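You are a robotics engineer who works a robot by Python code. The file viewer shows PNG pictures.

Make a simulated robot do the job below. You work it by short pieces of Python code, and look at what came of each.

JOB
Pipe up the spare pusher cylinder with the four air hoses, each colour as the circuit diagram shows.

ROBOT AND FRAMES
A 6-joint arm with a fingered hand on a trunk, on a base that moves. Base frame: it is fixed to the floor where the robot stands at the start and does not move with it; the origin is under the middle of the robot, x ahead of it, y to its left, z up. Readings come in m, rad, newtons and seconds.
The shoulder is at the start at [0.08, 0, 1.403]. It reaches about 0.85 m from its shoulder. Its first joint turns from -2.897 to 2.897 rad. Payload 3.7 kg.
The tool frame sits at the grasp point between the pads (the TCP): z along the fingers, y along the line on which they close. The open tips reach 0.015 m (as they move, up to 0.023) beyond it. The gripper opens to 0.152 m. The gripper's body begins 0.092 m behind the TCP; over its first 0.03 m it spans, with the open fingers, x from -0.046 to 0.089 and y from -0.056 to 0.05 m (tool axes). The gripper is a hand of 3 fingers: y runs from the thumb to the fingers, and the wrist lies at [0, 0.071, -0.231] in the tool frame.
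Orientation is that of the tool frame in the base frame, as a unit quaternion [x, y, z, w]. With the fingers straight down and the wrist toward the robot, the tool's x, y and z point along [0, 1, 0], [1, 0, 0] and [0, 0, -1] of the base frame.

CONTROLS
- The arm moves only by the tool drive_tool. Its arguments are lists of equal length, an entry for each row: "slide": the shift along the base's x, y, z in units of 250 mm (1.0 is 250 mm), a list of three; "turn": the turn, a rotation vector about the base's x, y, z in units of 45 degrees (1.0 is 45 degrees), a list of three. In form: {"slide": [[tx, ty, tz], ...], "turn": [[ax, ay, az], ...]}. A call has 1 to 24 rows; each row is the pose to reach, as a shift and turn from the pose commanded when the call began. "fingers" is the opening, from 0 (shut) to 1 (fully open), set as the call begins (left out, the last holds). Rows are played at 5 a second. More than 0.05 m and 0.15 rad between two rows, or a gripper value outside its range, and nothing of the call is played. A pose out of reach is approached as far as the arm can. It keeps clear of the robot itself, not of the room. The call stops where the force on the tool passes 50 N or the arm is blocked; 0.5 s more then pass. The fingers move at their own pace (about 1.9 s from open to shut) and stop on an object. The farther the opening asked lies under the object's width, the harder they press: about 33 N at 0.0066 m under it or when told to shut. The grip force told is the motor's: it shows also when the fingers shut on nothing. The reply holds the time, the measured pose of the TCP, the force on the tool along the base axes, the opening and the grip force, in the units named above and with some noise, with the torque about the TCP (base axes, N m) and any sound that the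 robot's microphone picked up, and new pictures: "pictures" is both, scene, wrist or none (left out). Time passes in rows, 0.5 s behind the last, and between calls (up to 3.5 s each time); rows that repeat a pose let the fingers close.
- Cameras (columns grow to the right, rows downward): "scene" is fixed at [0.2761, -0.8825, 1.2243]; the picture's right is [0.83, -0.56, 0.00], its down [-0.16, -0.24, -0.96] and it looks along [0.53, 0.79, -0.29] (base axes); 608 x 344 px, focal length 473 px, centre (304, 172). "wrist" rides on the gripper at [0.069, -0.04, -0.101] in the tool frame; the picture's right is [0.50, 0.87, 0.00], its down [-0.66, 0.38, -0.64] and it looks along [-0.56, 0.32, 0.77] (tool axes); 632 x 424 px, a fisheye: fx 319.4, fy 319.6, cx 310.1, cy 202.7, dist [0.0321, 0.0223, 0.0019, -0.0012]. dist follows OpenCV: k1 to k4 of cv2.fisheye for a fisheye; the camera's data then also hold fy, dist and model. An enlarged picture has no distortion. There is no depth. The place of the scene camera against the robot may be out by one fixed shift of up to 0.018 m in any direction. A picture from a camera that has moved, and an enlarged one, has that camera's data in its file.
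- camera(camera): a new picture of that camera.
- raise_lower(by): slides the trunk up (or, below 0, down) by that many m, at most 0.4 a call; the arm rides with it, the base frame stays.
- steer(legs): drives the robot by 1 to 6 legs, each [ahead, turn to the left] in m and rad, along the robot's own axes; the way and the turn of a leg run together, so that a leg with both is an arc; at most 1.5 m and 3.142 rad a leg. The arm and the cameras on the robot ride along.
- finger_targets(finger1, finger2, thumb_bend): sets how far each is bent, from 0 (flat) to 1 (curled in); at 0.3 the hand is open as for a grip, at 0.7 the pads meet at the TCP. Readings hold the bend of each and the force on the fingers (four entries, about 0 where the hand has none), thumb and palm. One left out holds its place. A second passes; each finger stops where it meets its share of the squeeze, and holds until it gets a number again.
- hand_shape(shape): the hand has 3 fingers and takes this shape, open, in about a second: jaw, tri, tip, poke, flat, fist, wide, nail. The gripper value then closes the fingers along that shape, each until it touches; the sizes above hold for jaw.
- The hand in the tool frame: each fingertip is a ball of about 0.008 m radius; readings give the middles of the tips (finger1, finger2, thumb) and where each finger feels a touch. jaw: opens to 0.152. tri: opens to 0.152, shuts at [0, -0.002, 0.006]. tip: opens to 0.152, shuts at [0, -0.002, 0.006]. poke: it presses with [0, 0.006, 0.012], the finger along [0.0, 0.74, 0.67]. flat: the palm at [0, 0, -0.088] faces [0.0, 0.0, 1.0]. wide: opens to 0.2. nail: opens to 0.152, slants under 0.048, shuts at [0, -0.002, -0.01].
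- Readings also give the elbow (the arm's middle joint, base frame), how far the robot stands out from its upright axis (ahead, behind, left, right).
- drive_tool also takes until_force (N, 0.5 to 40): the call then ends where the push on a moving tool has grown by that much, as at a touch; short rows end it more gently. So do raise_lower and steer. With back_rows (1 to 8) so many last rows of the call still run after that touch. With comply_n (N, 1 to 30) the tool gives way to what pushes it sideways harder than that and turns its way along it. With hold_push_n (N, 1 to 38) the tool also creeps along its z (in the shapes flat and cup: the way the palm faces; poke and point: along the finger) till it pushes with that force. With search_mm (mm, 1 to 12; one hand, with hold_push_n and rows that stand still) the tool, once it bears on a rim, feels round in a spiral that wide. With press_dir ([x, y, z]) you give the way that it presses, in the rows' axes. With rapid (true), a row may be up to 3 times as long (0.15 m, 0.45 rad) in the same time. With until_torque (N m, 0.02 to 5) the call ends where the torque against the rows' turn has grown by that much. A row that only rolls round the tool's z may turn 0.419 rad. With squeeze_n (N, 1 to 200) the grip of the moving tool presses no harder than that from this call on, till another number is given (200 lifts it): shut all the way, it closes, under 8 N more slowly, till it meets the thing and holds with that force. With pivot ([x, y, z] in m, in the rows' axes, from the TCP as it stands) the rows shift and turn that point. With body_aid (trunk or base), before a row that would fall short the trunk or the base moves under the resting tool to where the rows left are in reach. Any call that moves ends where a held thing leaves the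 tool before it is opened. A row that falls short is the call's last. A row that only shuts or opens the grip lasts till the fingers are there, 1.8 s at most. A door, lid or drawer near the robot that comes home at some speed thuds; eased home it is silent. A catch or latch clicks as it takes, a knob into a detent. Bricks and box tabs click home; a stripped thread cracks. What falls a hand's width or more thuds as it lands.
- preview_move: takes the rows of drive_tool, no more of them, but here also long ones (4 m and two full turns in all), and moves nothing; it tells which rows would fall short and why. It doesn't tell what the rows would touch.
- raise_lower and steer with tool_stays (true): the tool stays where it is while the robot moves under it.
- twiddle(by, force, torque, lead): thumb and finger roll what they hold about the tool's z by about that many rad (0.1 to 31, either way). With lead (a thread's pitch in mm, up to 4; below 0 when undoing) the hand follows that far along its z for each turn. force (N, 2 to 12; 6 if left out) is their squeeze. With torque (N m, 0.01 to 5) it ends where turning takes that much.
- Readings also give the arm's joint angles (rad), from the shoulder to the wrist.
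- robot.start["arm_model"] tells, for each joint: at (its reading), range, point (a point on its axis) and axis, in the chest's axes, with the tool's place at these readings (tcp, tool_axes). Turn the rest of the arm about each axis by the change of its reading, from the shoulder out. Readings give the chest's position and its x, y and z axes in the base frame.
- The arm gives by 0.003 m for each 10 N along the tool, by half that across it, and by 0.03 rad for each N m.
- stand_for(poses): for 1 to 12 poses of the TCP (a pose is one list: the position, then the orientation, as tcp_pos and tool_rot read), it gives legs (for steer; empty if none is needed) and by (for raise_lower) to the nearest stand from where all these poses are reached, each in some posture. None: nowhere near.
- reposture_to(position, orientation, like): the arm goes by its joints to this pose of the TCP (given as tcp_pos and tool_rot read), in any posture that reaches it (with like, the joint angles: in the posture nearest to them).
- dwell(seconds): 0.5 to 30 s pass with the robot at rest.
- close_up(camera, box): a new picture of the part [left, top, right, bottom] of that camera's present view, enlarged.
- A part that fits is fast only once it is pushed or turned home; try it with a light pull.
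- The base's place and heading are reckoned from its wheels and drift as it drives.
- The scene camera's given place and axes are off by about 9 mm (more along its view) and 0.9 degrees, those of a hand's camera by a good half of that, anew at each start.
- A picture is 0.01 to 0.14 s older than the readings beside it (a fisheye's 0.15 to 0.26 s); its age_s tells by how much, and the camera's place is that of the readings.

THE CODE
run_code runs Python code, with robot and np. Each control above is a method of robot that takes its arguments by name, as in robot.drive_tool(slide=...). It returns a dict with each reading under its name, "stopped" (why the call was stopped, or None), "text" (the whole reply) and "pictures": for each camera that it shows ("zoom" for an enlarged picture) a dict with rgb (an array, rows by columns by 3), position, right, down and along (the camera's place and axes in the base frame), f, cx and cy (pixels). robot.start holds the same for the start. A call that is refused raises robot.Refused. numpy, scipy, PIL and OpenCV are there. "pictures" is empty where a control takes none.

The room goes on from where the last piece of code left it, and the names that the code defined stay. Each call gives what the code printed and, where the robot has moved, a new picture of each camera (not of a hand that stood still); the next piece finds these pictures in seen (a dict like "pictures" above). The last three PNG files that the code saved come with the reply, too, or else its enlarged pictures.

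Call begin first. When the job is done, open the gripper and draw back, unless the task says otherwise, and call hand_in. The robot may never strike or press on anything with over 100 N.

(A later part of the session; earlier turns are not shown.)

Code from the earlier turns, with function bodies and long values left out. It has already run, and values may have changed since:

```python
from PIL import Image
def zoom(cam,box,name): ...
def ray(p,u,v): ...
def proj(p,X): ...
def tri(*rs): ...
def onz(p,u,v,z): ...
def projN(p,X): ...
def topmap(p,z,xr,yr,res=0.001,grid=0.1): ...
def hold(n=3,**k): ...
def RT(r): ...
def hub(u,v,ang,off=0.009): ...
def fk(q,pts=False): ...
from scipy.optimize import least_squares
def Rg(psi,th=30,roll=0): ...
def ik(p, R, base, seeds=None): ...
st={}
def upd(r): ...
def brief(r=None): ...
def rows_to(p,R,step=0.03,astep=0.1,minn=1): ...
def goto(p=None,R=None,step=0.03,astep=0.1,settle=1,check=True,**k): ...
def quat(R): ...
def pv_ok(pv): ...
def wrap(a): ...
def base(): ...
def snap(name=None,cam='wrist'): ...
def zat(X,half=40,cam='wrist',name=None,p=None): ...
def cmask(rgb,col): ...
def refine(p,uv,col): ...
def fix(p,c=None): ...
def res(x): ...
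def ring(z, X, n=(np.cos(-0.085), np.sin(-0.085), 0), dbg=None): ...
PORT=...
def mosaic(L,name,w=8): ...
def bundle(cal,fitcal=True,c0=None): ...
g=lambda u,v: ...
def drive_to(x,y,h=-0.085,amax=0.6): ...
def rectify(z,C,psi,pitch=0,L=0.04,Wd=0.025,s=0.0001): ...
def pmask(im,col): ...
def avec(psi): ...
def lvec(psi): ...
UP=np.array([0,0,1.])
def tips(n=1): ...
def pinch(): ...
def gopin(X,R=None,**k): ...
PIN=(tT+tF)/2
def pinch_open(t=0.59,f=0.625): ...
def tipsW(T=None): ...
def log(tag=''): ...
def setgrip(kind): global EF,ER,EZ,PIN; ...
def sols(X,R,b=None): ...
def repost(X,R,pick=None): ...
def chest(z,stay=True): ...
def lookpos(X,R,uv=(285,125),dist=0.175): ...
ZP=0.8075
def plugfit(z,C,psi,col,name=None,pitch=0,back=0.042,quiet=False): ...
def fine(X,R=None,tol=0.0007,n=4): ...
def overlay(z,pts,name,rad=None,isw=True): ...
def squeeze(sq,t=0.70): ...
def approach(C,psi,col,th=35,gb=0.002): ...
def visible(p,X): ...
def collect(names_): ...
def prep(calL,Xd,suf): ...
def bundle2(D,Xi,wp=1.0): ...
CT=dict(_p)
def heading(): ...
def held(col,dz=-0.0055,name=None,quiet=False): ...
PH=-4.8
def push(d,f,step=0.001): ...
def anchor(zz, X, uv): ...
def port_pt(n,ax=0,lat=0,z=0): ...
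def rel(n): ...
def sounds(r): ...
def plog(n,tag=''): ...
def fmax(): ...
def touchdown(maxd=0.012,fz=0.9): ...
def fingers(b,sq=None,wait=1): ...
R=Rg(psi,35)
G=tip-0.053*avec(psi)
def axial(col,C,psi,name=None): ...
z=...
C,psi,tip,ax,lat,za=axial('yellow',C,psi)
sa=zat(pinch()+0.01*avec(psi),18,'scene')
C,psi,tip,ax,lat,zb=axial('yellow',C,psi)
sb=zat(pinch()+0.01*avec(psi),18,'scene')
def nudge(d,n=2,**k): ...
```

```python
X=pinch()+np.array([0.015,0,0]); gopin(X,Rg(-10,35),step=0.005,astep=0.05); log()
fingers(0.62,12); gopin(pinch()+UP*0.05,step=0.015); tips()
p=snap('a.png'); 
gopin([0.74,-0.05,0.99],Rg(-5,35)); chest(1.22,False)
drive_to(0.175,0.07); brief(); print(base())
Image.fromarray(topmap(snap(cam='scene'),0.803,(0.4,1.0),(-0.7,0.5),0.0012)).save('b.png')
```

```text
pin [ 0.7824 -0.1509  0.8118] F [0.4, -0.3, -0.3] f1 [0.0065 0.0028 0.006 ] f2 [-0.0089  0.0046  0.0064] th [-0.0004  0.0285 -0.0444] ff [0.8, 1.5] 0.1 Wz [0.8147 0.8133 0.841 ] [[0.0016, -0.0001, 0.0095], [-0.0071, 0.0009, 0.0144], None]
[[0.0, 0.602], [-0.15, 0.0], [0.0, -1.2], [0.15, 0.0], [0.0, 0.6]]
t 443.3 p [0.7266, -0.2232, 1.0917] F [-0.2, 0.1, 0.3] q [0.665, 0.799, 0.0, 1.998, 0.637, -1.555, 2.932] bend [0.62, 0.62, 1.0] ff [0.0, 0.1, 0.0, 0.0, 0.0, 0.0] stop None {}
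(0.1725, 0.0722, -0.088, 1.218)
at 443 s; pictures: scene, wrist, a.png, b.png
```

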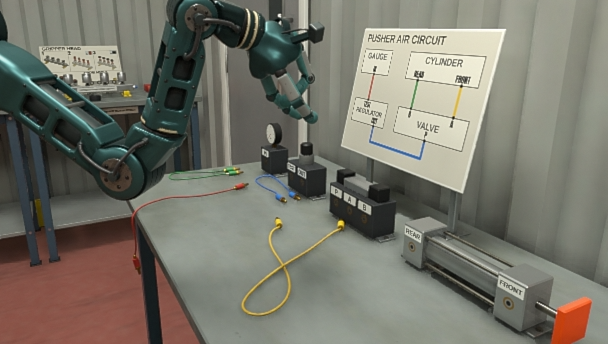

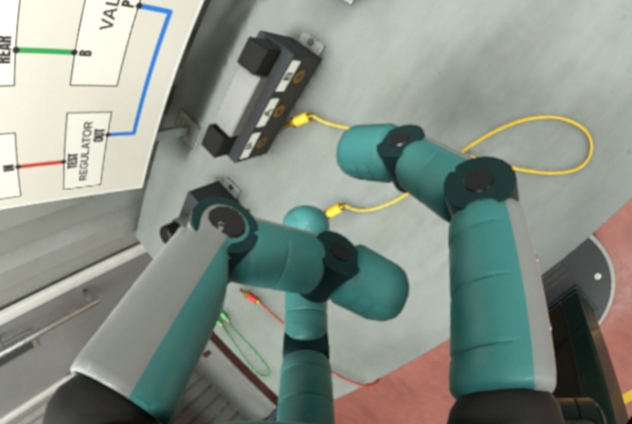

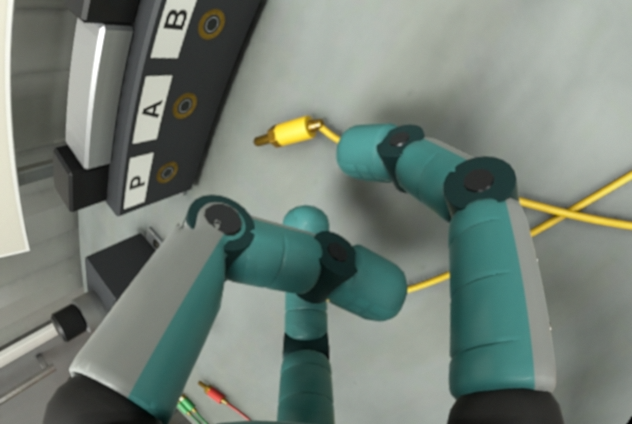

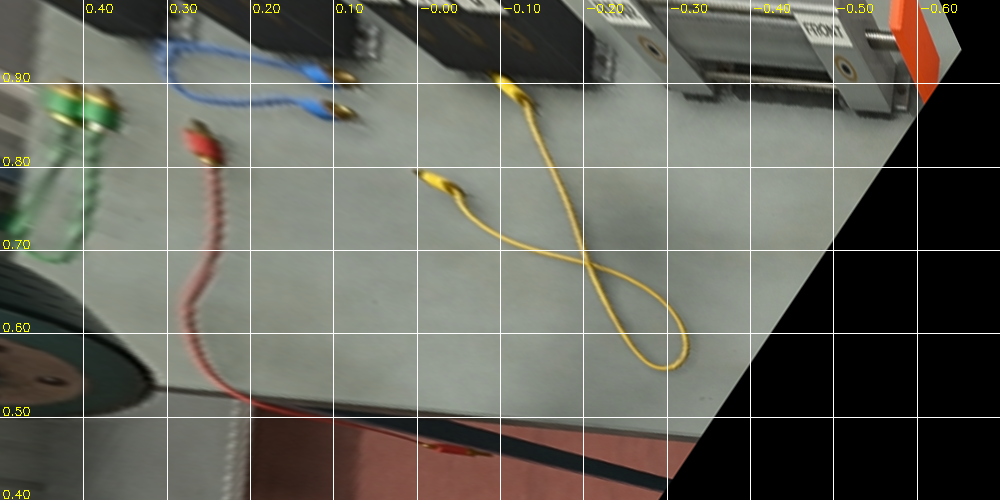

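```python
p=fix(snap()); X=onz(p,301,120,ZP); print(X)
R=Rg(25,35); print([np.round(x,2) for x in sols(X,Rg(50,35))])
goto(lookpos(X,R,(290,110),0.2)+np.array([-0.01,0,0.0]),R); tips(); print(pinch())
z=zat(X,80,name='b.png'); C,psi,tip=plugfit(z,X,50,'yellow','a.png')
cal=[];dbg=[];collect(['P','A','B']); 
for n,zz,uv,rad,e in cal:
    o_,d=ray(fix(zz),*uv); print(n,o_+d*(0.842-o_[2])/d[2],rad)
```

```text
[ 0.875  -0.1325  0.8075]
[]
[ 0.8138 -0.1591  0.8613]
plug C [ 0.8772 -0.132   0.8075] psi 51.2 tip [ 0.8976 -0.1067  0.8075] w stem 6.57 body 14.62 n 95/169
P [ 0.8996 -0.0844  0.842 ] 0.009540310601585176
A [ 0.8945 -0.1385  0.842 ] 0.009627751238944667
at 446 s; pictures: scene, wrist, b.png, a.png
```

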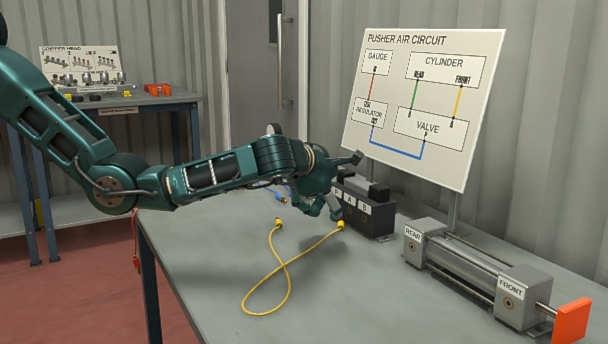

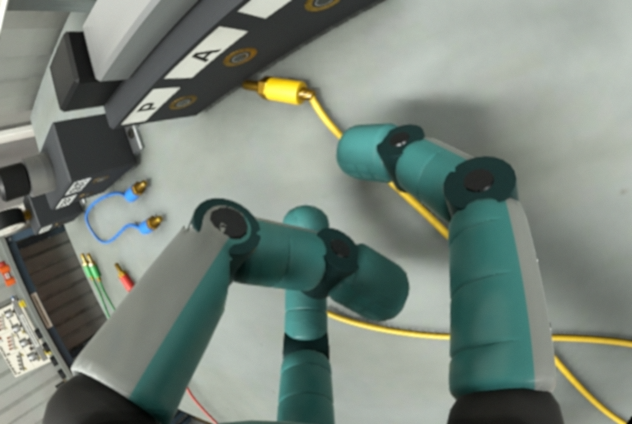

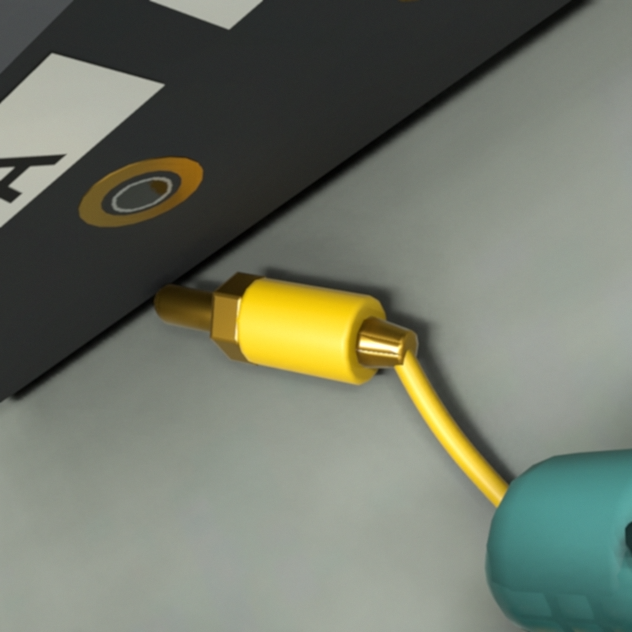

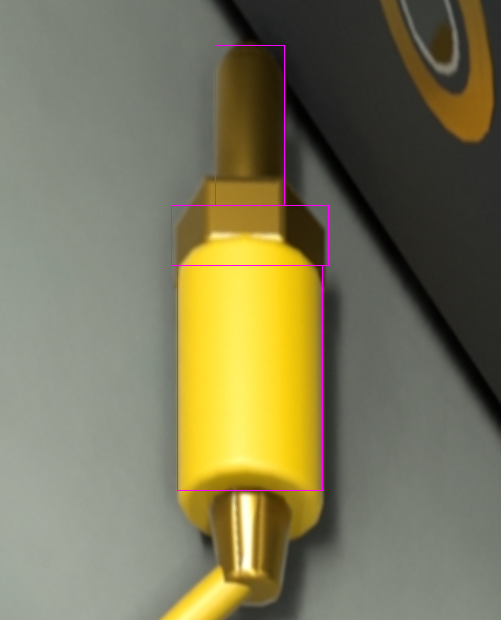

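```python
fe=tip-0.0525*avec(psi); R=Rg(18,35); G=fe-0.001*avec(18)+0.001*lvec(18); G[2]=0.83
print([np.round(x,2) for x in sols([G[0],G[1],0.81],R)])
chest(1.17)
gopin(G,R,step=0.01); G[2]=0.817; print(fine(G,R))
fingers(0.64,12); touchdown(); log('down'); za=zat(pinch()+0.015*avec(psi),95)
fingers(0.73,6,2); log('closed'); fingers(0.73,12); log()
zb=zat(pinch()+0.015*avec(psi),95)
Image.fromarray(np.hstack([za['rgb'],zb['rgb']])).save('a.png')
```

```text
[array([ 0.47,  0.7 ,  0.95,  1.17, -0.93,  1.89]), array([ 0.47,  0.7 ,  0.95, -1.97,  0.93, -1.26])]
[0.0016 0.0008 0.0017]
down pin [ 0.8622 -0.1469  0.8117] F [-0.36, 0.11, 1.69] f1 [0.0172 0.0102 0.0066] f2 [-0.0173  0.0105  0.0067] th [ 0.      0.0304 -0.0405] ff [1.0, 1.0] 0.1 Wz [0.8098 0.8097 0.837 ] [[0.0125, 0.0128, 0.0164], [-0.013, 0.0128, 0.0164], None]
closed pin [ 0.863  -0.1463  0.8107] F [-0.06, -0.04, 0.19] f1 [0.0141 0.0083 0.0059] f2 [-0.0141  0.0082  0.0062] th [-0.0001  0.0289 -0.0411] ff [0.0, 0.1] 0.0 Wz [0.8104 0.8103 0.8373] 
 pin [ 0.8628 -0.1464  0.8107] F [-0.74, 0.15, -0.04] f1 [0.0067 0.0037 0.0051] f2 [-0.0076  0.0051  0.0051] th [ 0.0003  0.0291 -0.0425] ff [0.6, 2.2] 0.0 Wz [0.8137 0.8129 0.8384] [[0.002, 0.0013, 0.0103], [-0.0096, -0.0001, 0.0144], None]
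at 466 s; pictures: scene, wrist, a.png
```

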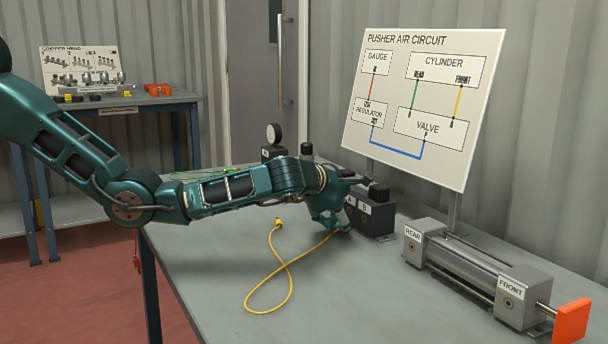

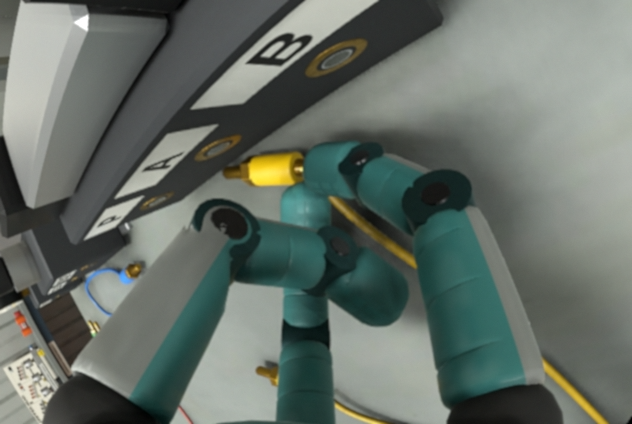

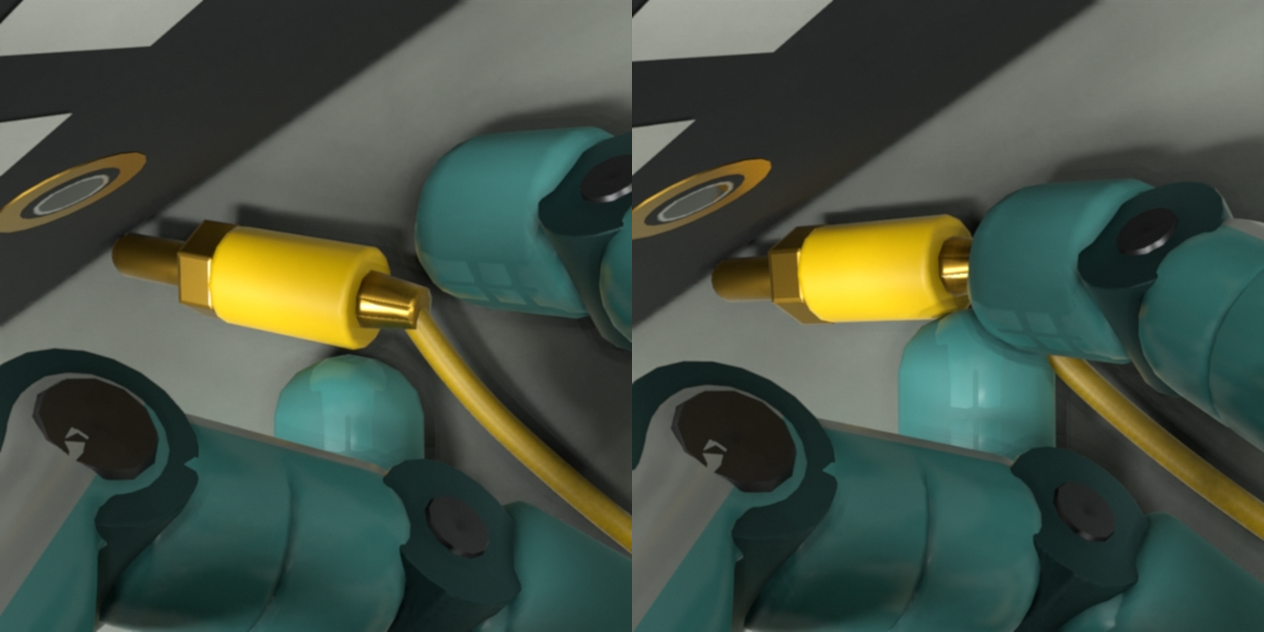

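```python
nudge([-0.012,0,0.002],4); log()
nudge([-0.01,0.01,0.03],5); log()
if fmax()>0.3:
    gopin([0.80,-0.06,0.86],Rg(20,35),step=0.008); log()
    gopin([0.735,-0.015,0.85],Rg(22,35),step=0.008); log()
```

```text
pin [ 0.8526 -0.1477  0.8111] F [-0.03, 0.2, 0.21] f1 [0.005  0.0031 0.0059] f2 [-0.008   0.0052  0.0055] th [ 0.0008  0.0286 -0.0442] ff [0.2, 0.5] 0.0 Wz [0.8138 0.813  0.8404] [[-0.0004, 0.001, 0.0116], [-0.0078, 0.0001, 0.0147], None]
NUDGE stopped in row 3: the held thing left the tool; the commanded pose is now the measured one {'stopped in row 3': 'the held thing left the tool; the commanded pose is now the measured one'}
 pin [ 0.8512 -0.1444  0.8178] F [0.4, 0.3, 0.9] f1 [0.005  0.0031 0.0059] f2 [-0.0068  0.0037  0.0061] th [-0.0004  0.0271 -0.0439] ff [0.0, 0.8] 0.1 Wz [0.8205 0.82   0.8478] [None, [-0.0076, -0.0001, 0.0139], None]
 pin [ 0.7992 -0.0604  0.8605] F [-0.2, 0.1, 0.7] f1 [0.005  0.0031 0.0059] f2 [-0.0068  0.0037  0.0061] th [-0.0004  0.0284 -0.044 ] ff [0.0, 0.0] 0.0 Wz [0.8633 0.8628 0.8894] 
 pin [ 0.7356 -0.0146  0.8503] F [0.1, 0.4, -0.8] f1 [0.005  0.0031 0.0059] f2 [-0.0068  0.0037  0.0061] th [-0.0001  0.0287 -0.0447] ff [0.0, 0.0] 0.0 Wz [0.8531 0.8526 0.8799]
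at 475 s; pictures: scene, wrist
```

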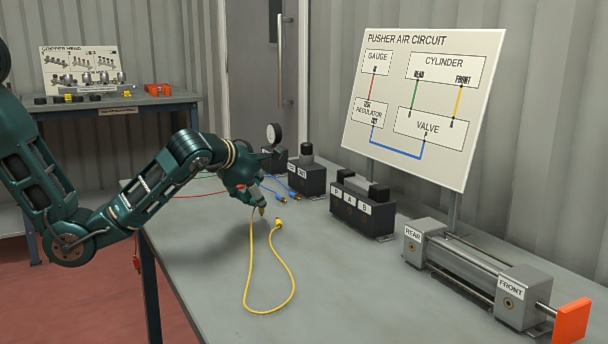

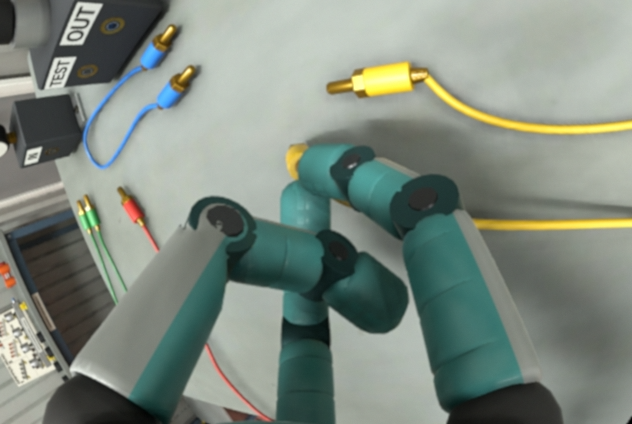

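```python
chest(1.23); zs=zat(pinch()-UP*0.015,22,'scene','a.png')
gopin(pinch()+np.array([-0.008,-0.01,-0.02]),step=0.004); 
gopin([0.715,-0.035,0.816],step=0.004); log(); zs=zat(pinch(),22,'scene','b.png')
fingers(0.62,12); gopin(pinch()+UP*0.06,step=0.015); tips()
```

```text
pin [ 0.7146 -0.0365  0.8157] F [0.1, 0.5, -0.1] f1 [0.005  0.0031 0.0059] f2 [-0.0068  0.0037  0.0061] th [-0.0006  0.0284 -0.0445] ff [0.0, 0.7] 0.1 Wz [0.8185 0.818  0.8454] [None, [-0.0086, -0.0002, 0.0132], None]
at 485 s; pictures: scene, wrist, a.png, b.png
```

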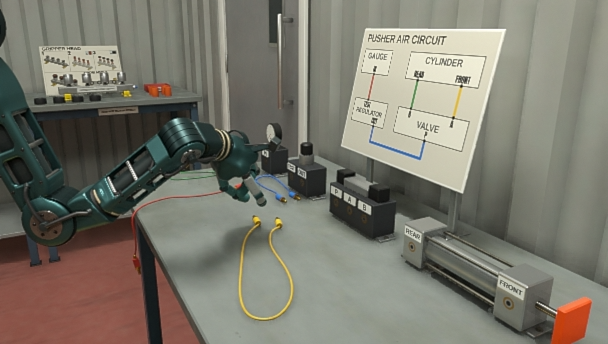

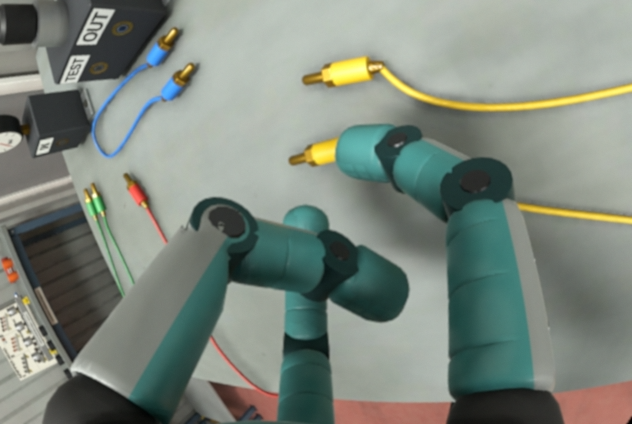

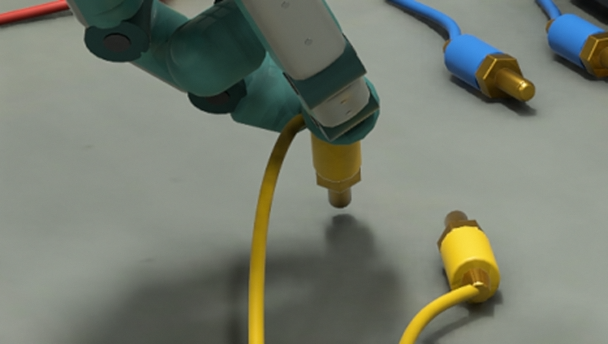

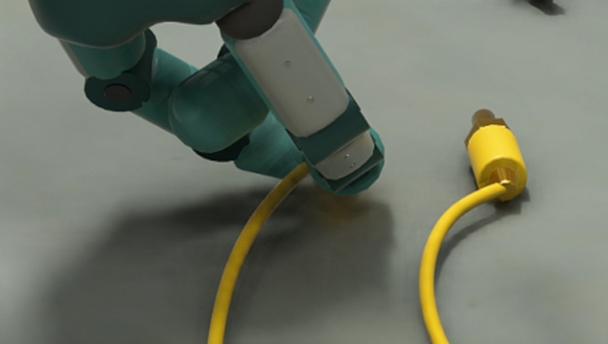

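```python
gopin([0.72,-0.05,1.0],Rg(20,35)); chest(1.28,False)
drive_to(0.135,-0.32); brief(); print(base())
PORT.update(REAR=np.array([0.8703,-0.3484,0.843]),FRONT=np.array([0.8534,-0.5517,0.843]))
for n in ('FRONT','REAR','A'):
    for cz in (1.22,1.28): print(n,cz,[np.round(x,2).tolist() for x in sols(port_pt(n,-0.04),Rg(PH,35),base()[:3]+(cz,))])
print([np.round(x,2).tolist() for x in sols([0.76,-0.05,0.81],Rg(55,35))])
```

```text
[[0.0, 0.604], [-0.351, 0.0], [0.0, -1.2], [0.346, 0.0], [0.0, 0.6]]
t 498.7 p [0.682, -0.4553, 1.0642] F [0.1, -1.0, -0.3] q [0.454, 0.485, 0.0, 2.176, 0.855, -1.522, 2.772] bend [0.62, 0.62, 1.0] ff [0.0, 0.1, 0.1, 0.0, 0.1, 0.0] stop None {}
(0.1351, -0.3263, -0.105, 1.2828)
FRONT 1.22 [[0.34, 0.53, 1.4, 0.55, -0.71, 2.61], [0.34, 0.53, 1.4, -2.59, 0.71, -0.53]]
FRONT 1.28 [[0.34, 0.5, 1.21, 0.73, -0.54, 2.39], [0.34, 0.5, 1.21, -2.42, 0.54, -0.75]]
REAR 1.22 [[-0.12, 0.44, 1.55, -0.15, -0.69, -3.0]]
REAR 1.28 [[-0.12, 0.41, 1.37, -0.2, -0.48, -2.94]]
A 1.22 [[-0.55, 0.69, 1.09, 2.29, 0.71, 0.87], [-0.55, 0.69, 1.09, -0.85, -0.71, -2.27]]
A 1.28 [[-0.55, 0.7, 0.85, 2.02, 0.58, 1.2], [-0.55, 0.7, 0.85, -1.12, -0.58, -1.94]]
[[-0.4, 0.51, 1.06, 1.16, -0.71, 1.89], [-0.4, 0.51, 1.06, -1.98, 0.71, -1.25]]
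at 499 s; pictures: scene, wrist
```

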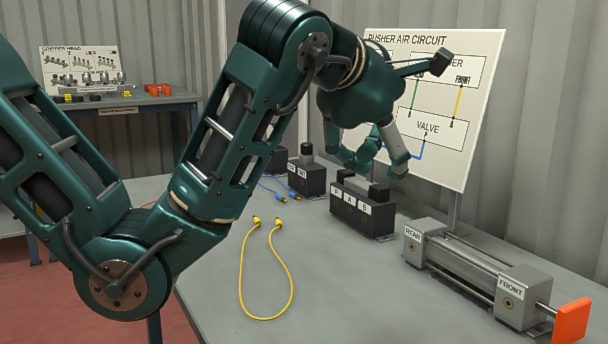

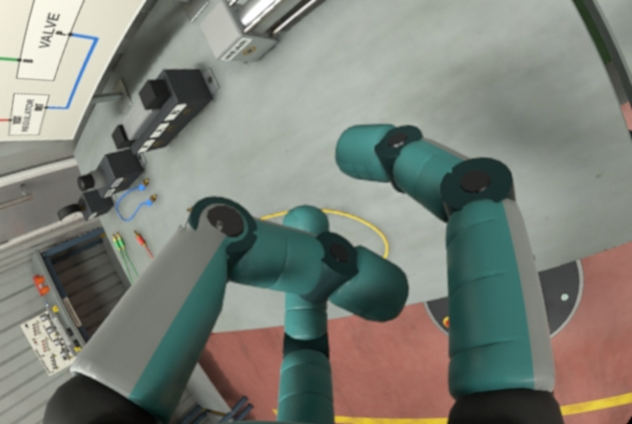

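```python
def ring2(z,X,dbg=None):
    X=np.array(X,float); zz=fix(z); uv,rad,e=ring(zz,X,n=avec(PH),dbg=dbg)
    o_,d=ray(zz,*uv); t=((X-o_)@avec(PH))/(d@avec(PH)); Xp=o_+d*t; Xd=o_+d*t*0.0095/rad
    return uv,rad,e,Xp,Xd,(o_,d)
def survey(n,offs,half=40,zfix=None):
    global dbg
    dbg=[];rs=[];Xds=[]
    for ax,lat,dz in offs:
        gopin(port_pt(n,ax,lat,dz),Rg(PH,35),step=0.02); upd(robot.dwell(seconds=0.6)); p=snap()
        for it in range(2):
            z=zat(PORT[n] if it==0 else Xd,half,p=fix(p)); uv,rad,e,Xp,Xd,r_=ring2(z,PORT[n] if it==0 else Xd,dbg if it else None)
        print(' ',Xd,'rad %.4f e %.1f'%(rad,e))
        if e<2.5: rs.append(r_); Xds.append(Xd); PORT[n]=np.mean(Xds,0)
    Xm=np.mean(Xds,0)
    o=least_squares(lambda X:np.r_[np.concatenate([np.cross(X-o_,d) for o_,d in rs]),0.5*(X-Xm)],Xm,x_scale=0.001)
    PORT[n]=o.x; print(n,o.x,'size-based',Xm); mosaic(dbg,'a.png',len(dbg))
survey('FRONT',[(-0.10,-0.03,0.04),(-0.07,-0.05,0.01),(-0.09,0.02,0.02),(-0.06,0,0.005)],half=55)
```

```text
[ 0.8643 -0.5437  0.841 ] rad 0.0095 e 0.4
  [ 0.8634 -0.5436  0.8407] rad 0.0095 e 0.5
  [ 0.8636 -0.5423  0.84  ] rad 0.0095 e 0.5
  [ 0.8629 -0.5444  0.8416] rad 0.0095 e 0.5
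FRONT [ 0.8639 -0.5432  0.8404] size-based [ 0.8635 -0.5435  0.8408]
at 508 s; pictures: scene, wrist, a.png
```

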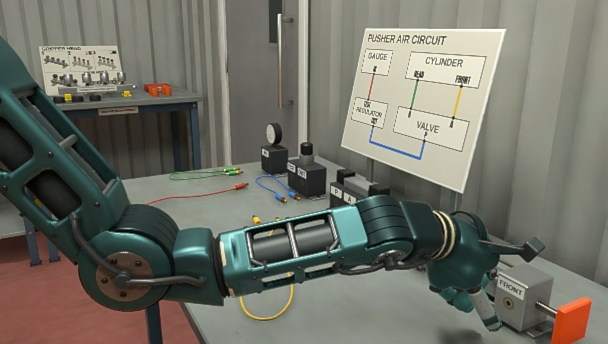

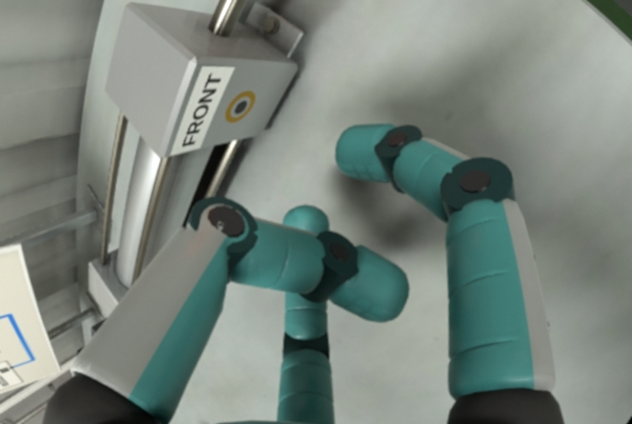

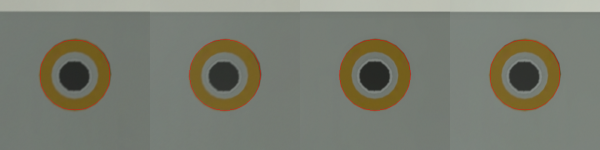

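```python
def look_plug(col,X,psi,th=35,name='a.png',dist=0.19):
    X=np.array(X,float); R=Rg(psi,th)
    goto(lookpos(X,R,(290,115),dist),R,step=0.02,astep=0.08); tips()
    z=zat(X,85); C,psi,tip=plugfit(z,X,psi,col,name); return C,psi,tip
def land(col,C,psi,tip,back,b0=0.625,b1=0.643,th=35):
    R=Rg(psi,th); G=tip-back*avec(psi); G[2]=0.835
    fingers(b0,12); gopin(G,R,step=0.012); G[2]=0.819; gopin(G,R,step=0.006,settle=2)
    C,psi,tip,ax,lat,z=axial(col,C,psi)
    if abs(psi-heading())>2: gopin(pinch(),Rg(psi,th),settle=2)
    for i in range(4):
        C,psi,tip,ax,lat,z=axial(col,C,psi); e=(ax-back)*avec(psi)+lat*lvec(psi)
        if np.abs(e).max()<0.0011: break
        nudge(e)
    fingers(b1,12); touchdown(); log('down')
    for i in range(4):
        C,psi,tip,ax,lat,z=axial(col,C,psi); e=(ax-back)*avec(psi)+lat*lvec(psi)
        if abs(ax-back)<0.0007 and abs(lat)<0.0015 or i==3: break
        nudge(e+UP*0.0015,1); touchdown()
    return C,psi,tip,z
gopin(pinch()+np.array([-0.05,0.02,0.06]),step=0.02)
gopin([0.76,-0.30,0.92],Rg(30,35)); chest(1.24)
X=onz(snap(cam='scene'),278,222,ZP); print(X)
C,psi,tip=look_plug('yellow',[0.765,-0.06,ZP],55)
```

```text
[ 0.7764 -0.0349  0.8075]
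plug C [ 0.769  -0.0434  0.8075] psi 67.5 tip [ 0.7815 -0.0134  0.8075] w stem 6.33 body 14.84 n 95/169
at 516 s; pictures: scene, wrist, a.png
```

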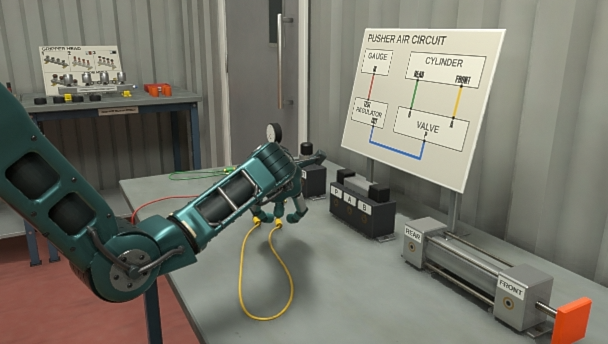

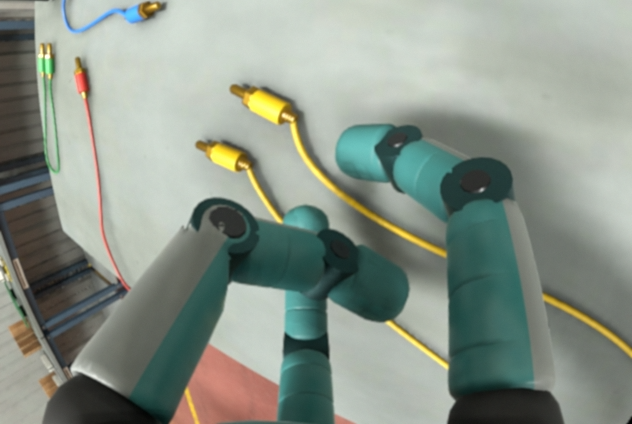

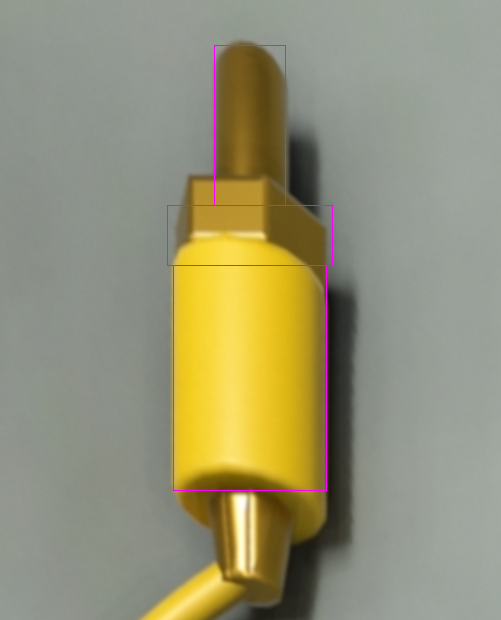

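```python
C,psi,tip,za=land('yellow',C,psi,tip,0.0485)
sa=zat(pinch(),18,'scene')
fingers(0.70,9,2); log('closed'); C,psi,tip,ax,lat,zb=axial('yellow',C,psi,'c.png'); sb=zat(pinch(),18,'scene')
Image.fromarray(np.hstack([za['rgb'],zb['rgb']])).save('a.png'); Image.fromarray(np.hstack([sa['rgb'],sb['rgb']])).save('b.png')
```

```text
PIN behind tip 46.7 mm, rear lateral -1.4 mm, yaw -0.2
PIN behind tip 46.7 mm, rear lateral -1.4 mm, yaw -0.2
PIN behind tip 48.7 mm, rear lateral 1.2 mm, yaw 0.0
down pin [ 0.7633 -0.0614  0.8116] F [-0.23, 0.07, 2.09] f1 [0.0183 0.0097 0.0059] f2 [-0.0171  0.0101  0.0063] th [-0.0004  0.0306 -0.0402] ff [1.0, 1.6] 0.0 Wz [0.8107 0.81   0.8364] [[0.015, 0.0135, 0.0155], [-0.0124, 0.0131, 0.0162], None]
PIN behind tip 49.9 mm, rear lateral 1.5 mm, yaw -0.1
NUDGE stopped in row 3: the held thing left the tool; the commanded pose is now the measured one {'stopped in row 3': 'the held thing left the tool; the commanded pose is now the measured one'}
PIN behind tip 48.2 mm, rear lateral -1.6 mm, yaw -0.1
PIN behind tip 48.2 mm, rear lateral 0.9 mm, yaw -0.2
closed pin [ 0.7656 -0.0599  0.8109] F [-0.35, -0.22, 1.48] f1 [0.0121 0.0075 0.0073] f2 [-0.008   0.0046  0.0076] th [ 0.0008  0.028  -0.0423] ff [3.2, 1.1] 0.0 Wz [0.81   0.8114 0.8389] [[0.0066, 0.0081, 0.0124], [-0.0041, 0.0022, 0.0127], None]
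PIN behind tip 54.6 mm, rear lateral -3.9 mm, yaw -1.0
at 538 s; pictures: scene, wrist, c.png, a.png, b.png
```

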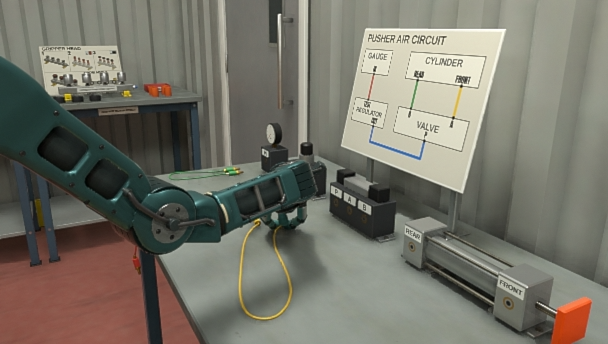

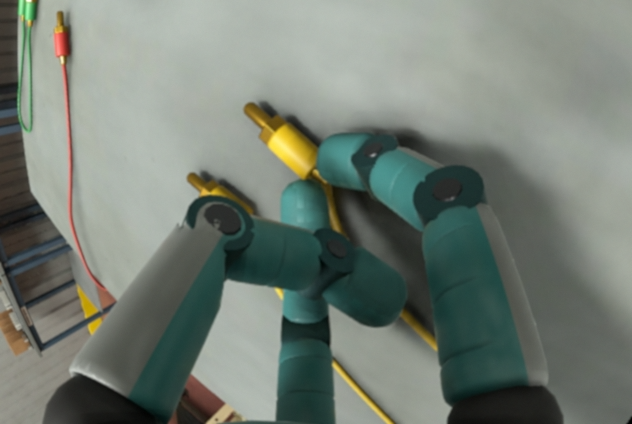

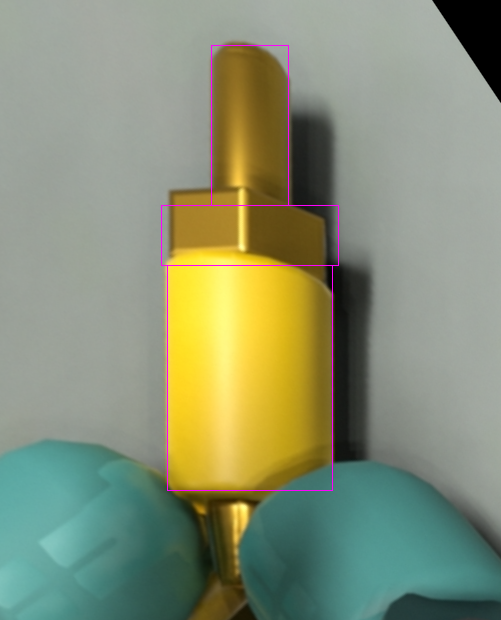

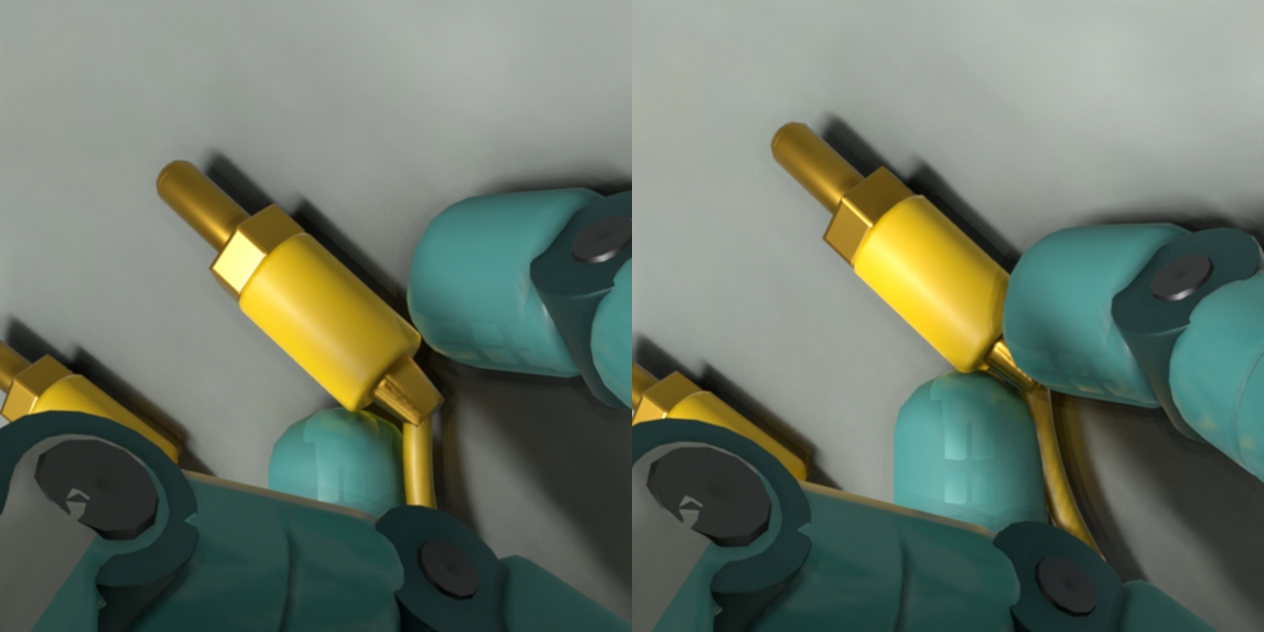

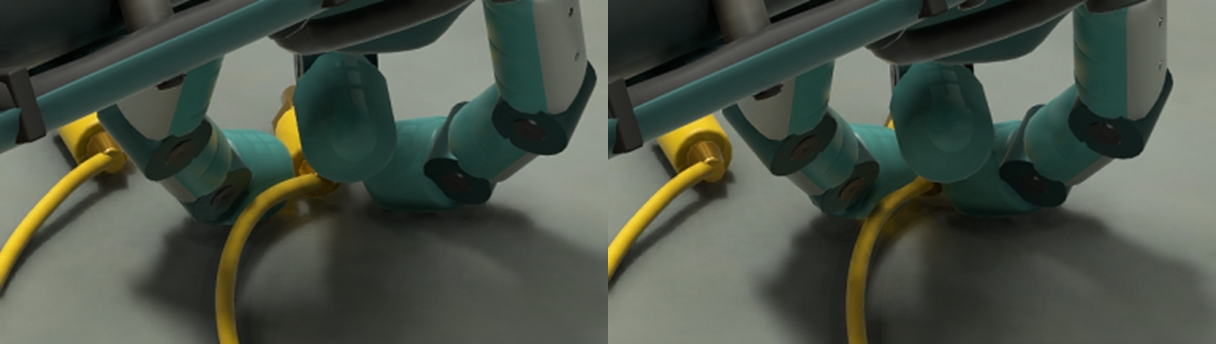

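```python
fingers(0.715,16); log('sq')
nudge([0,0,0.008],4); log('lift'); C,psi,tip,ax,lat,za=axial('yellow',C+UP*0.007,psi); sa=zat(pinch(),18,'scene')
nudge([0,0,0.03],6); log('lift'); zb=zat(pinch()+0.018*avec(psi),95); sb=zat(pinch(),18,'scene')
Image.fromarray(np.hstack([za['rgb'],zb['rgb']])).save('a.png'); Image.fromarray(np.hstack([sa['rgb'],sb['rgb']])).save('b.png')
```

```text
sq pin [ 0.7656 -0.0598  0.8106] F [-0.4, -0.08, 1.0] f1 [0.0105 0.007  0.0071] f2 [-0.0062  0.0032  0.0054] th [-0.0005  0.0283 -0.0436] ff [6.2, 3.1] 0.0 Wz [0.8102 0.8137 0.8395] [[0.006, 0.0066, 0.0108], [-0.0036, 0.0025, 0.0113], None]
lift pin [ 0.7638 -0.0598  0.8181] F [0.2, 0.22, 0.04] f1 [0.0117 0.0067 0.0087] f2 [-0.0056  0.0033  0.0055] th [-0.0005  0.0283 -0.0436] ff [5.0, 2.7] 0.0 Wz [0.8165 0.8211 0.847 ] [[0.0055, 0.0064, 0.01], [-0.0024, 0.0021, 0.012], None]
PIN behind tip 53.1 mm, rear lateral -3.9 mm, yaw -4.7
lift pin [ 0.7642 -0.0594  0.848 ] F [0.02, 0.31, 0.0] f1 [0.0117 0.0067 0.0087] f2 [-0.0056  0.0033  0.0055] th [-0.0005  0.0283 -0.0436] ff [5.0, 2.6] 0.0 Wz [0.8464 0.851  0.8769] [[0.0072, 0.0057, 0.0104], [-0.0019, 0.0027, 0.0115], None]
at 543 s; pictures: scene, wrist, a.png, b.png
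```

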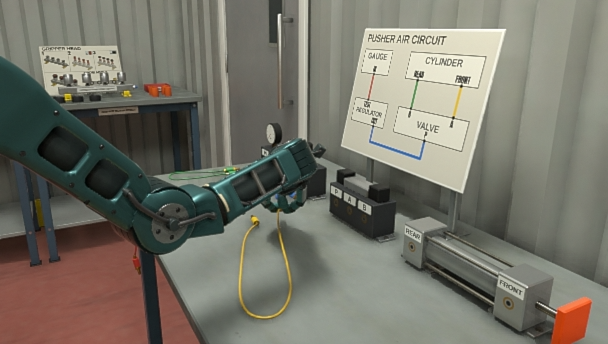

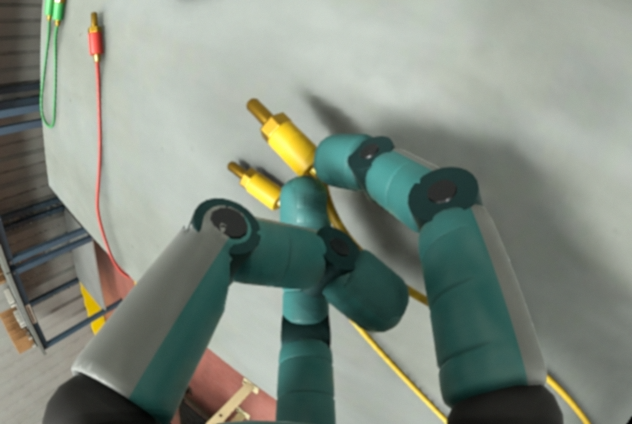

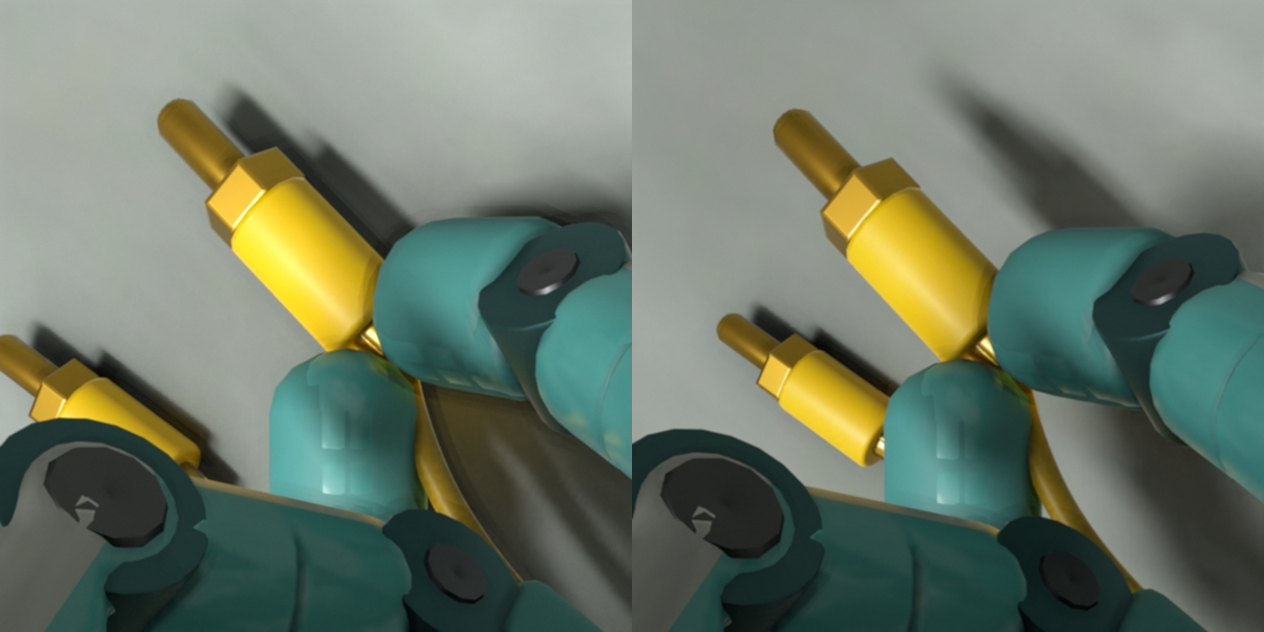

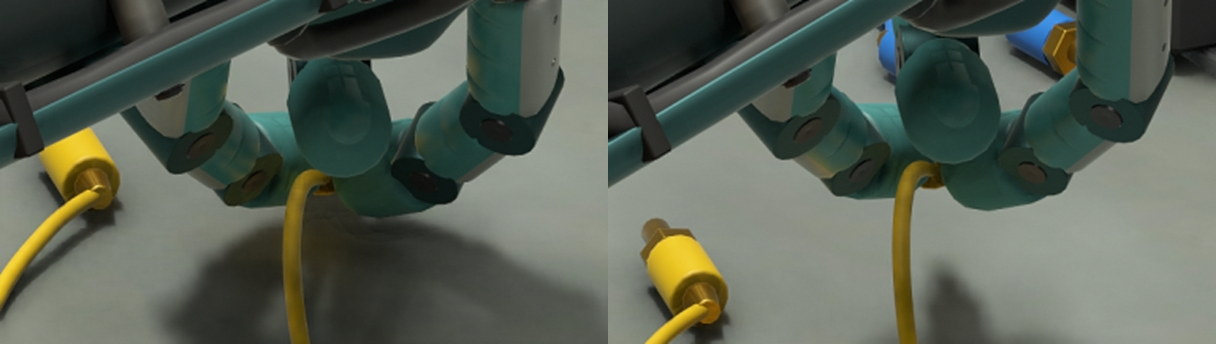

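```python
gopin([0.765,-0.28,0.875],Rg(35,35),step=0.012,astep=0.06); log()
gopin(port_pt('FRONT',-0.095,0.003,0.01),Rg(PH+3,35),step=0.012,astep=0.06); tips(); log(); brief()
za=zat(pinch()+0.025*avec(PH),100,name='a.png'); sa=zat(pinch()+0.04*avec(PH),30,'scene','b.png')
```

```text
pin [ 0.7657 -0.28    0.8758] F [0.0, 0.3, 0.2] f1 [0.0117 0.0067 0.0087] f2 [-0.0056  0.0033  0.0055] th [-0.0005  0.0283 -0.0436] ff [4.6, 2.6] 0.0 Wz [0.8743 0.8788 0.9047] [[0.0059, 0.0072, 0.0102], [-0.0011, 0.0035, 0.0122], None]
 pin [ 0.7699 -0.5328  0.8506] F [-0.21, -0.14, 0.03] f1 [0.0117 0.0067 0.0087] f2 [-0.0056  0.0033  0.0055] th [-0.0005  0.0283 -0.0436] ff [4.5, 2.4] 0.1 Wz [0.8489 0.8535 0.8799] [[0.0058, 0.0071, 0.0094], [-0.0022, 0.0024, 0.0129], None]
t 552.7 p [0.7747, -0.533, 0.8599] F [-0.21, -0.14, 0.03] q [0.368, 0.394, 0.0, 1.576, 0.616, -0.798, 2.56] bend [0.67, 0.71, 1.0] ff [4.5, 2.4, 0.1, 0.0, 0.1, 0.1] stop None {}
at 553 s; pictures: scene, wrist, a.png, b.png
```

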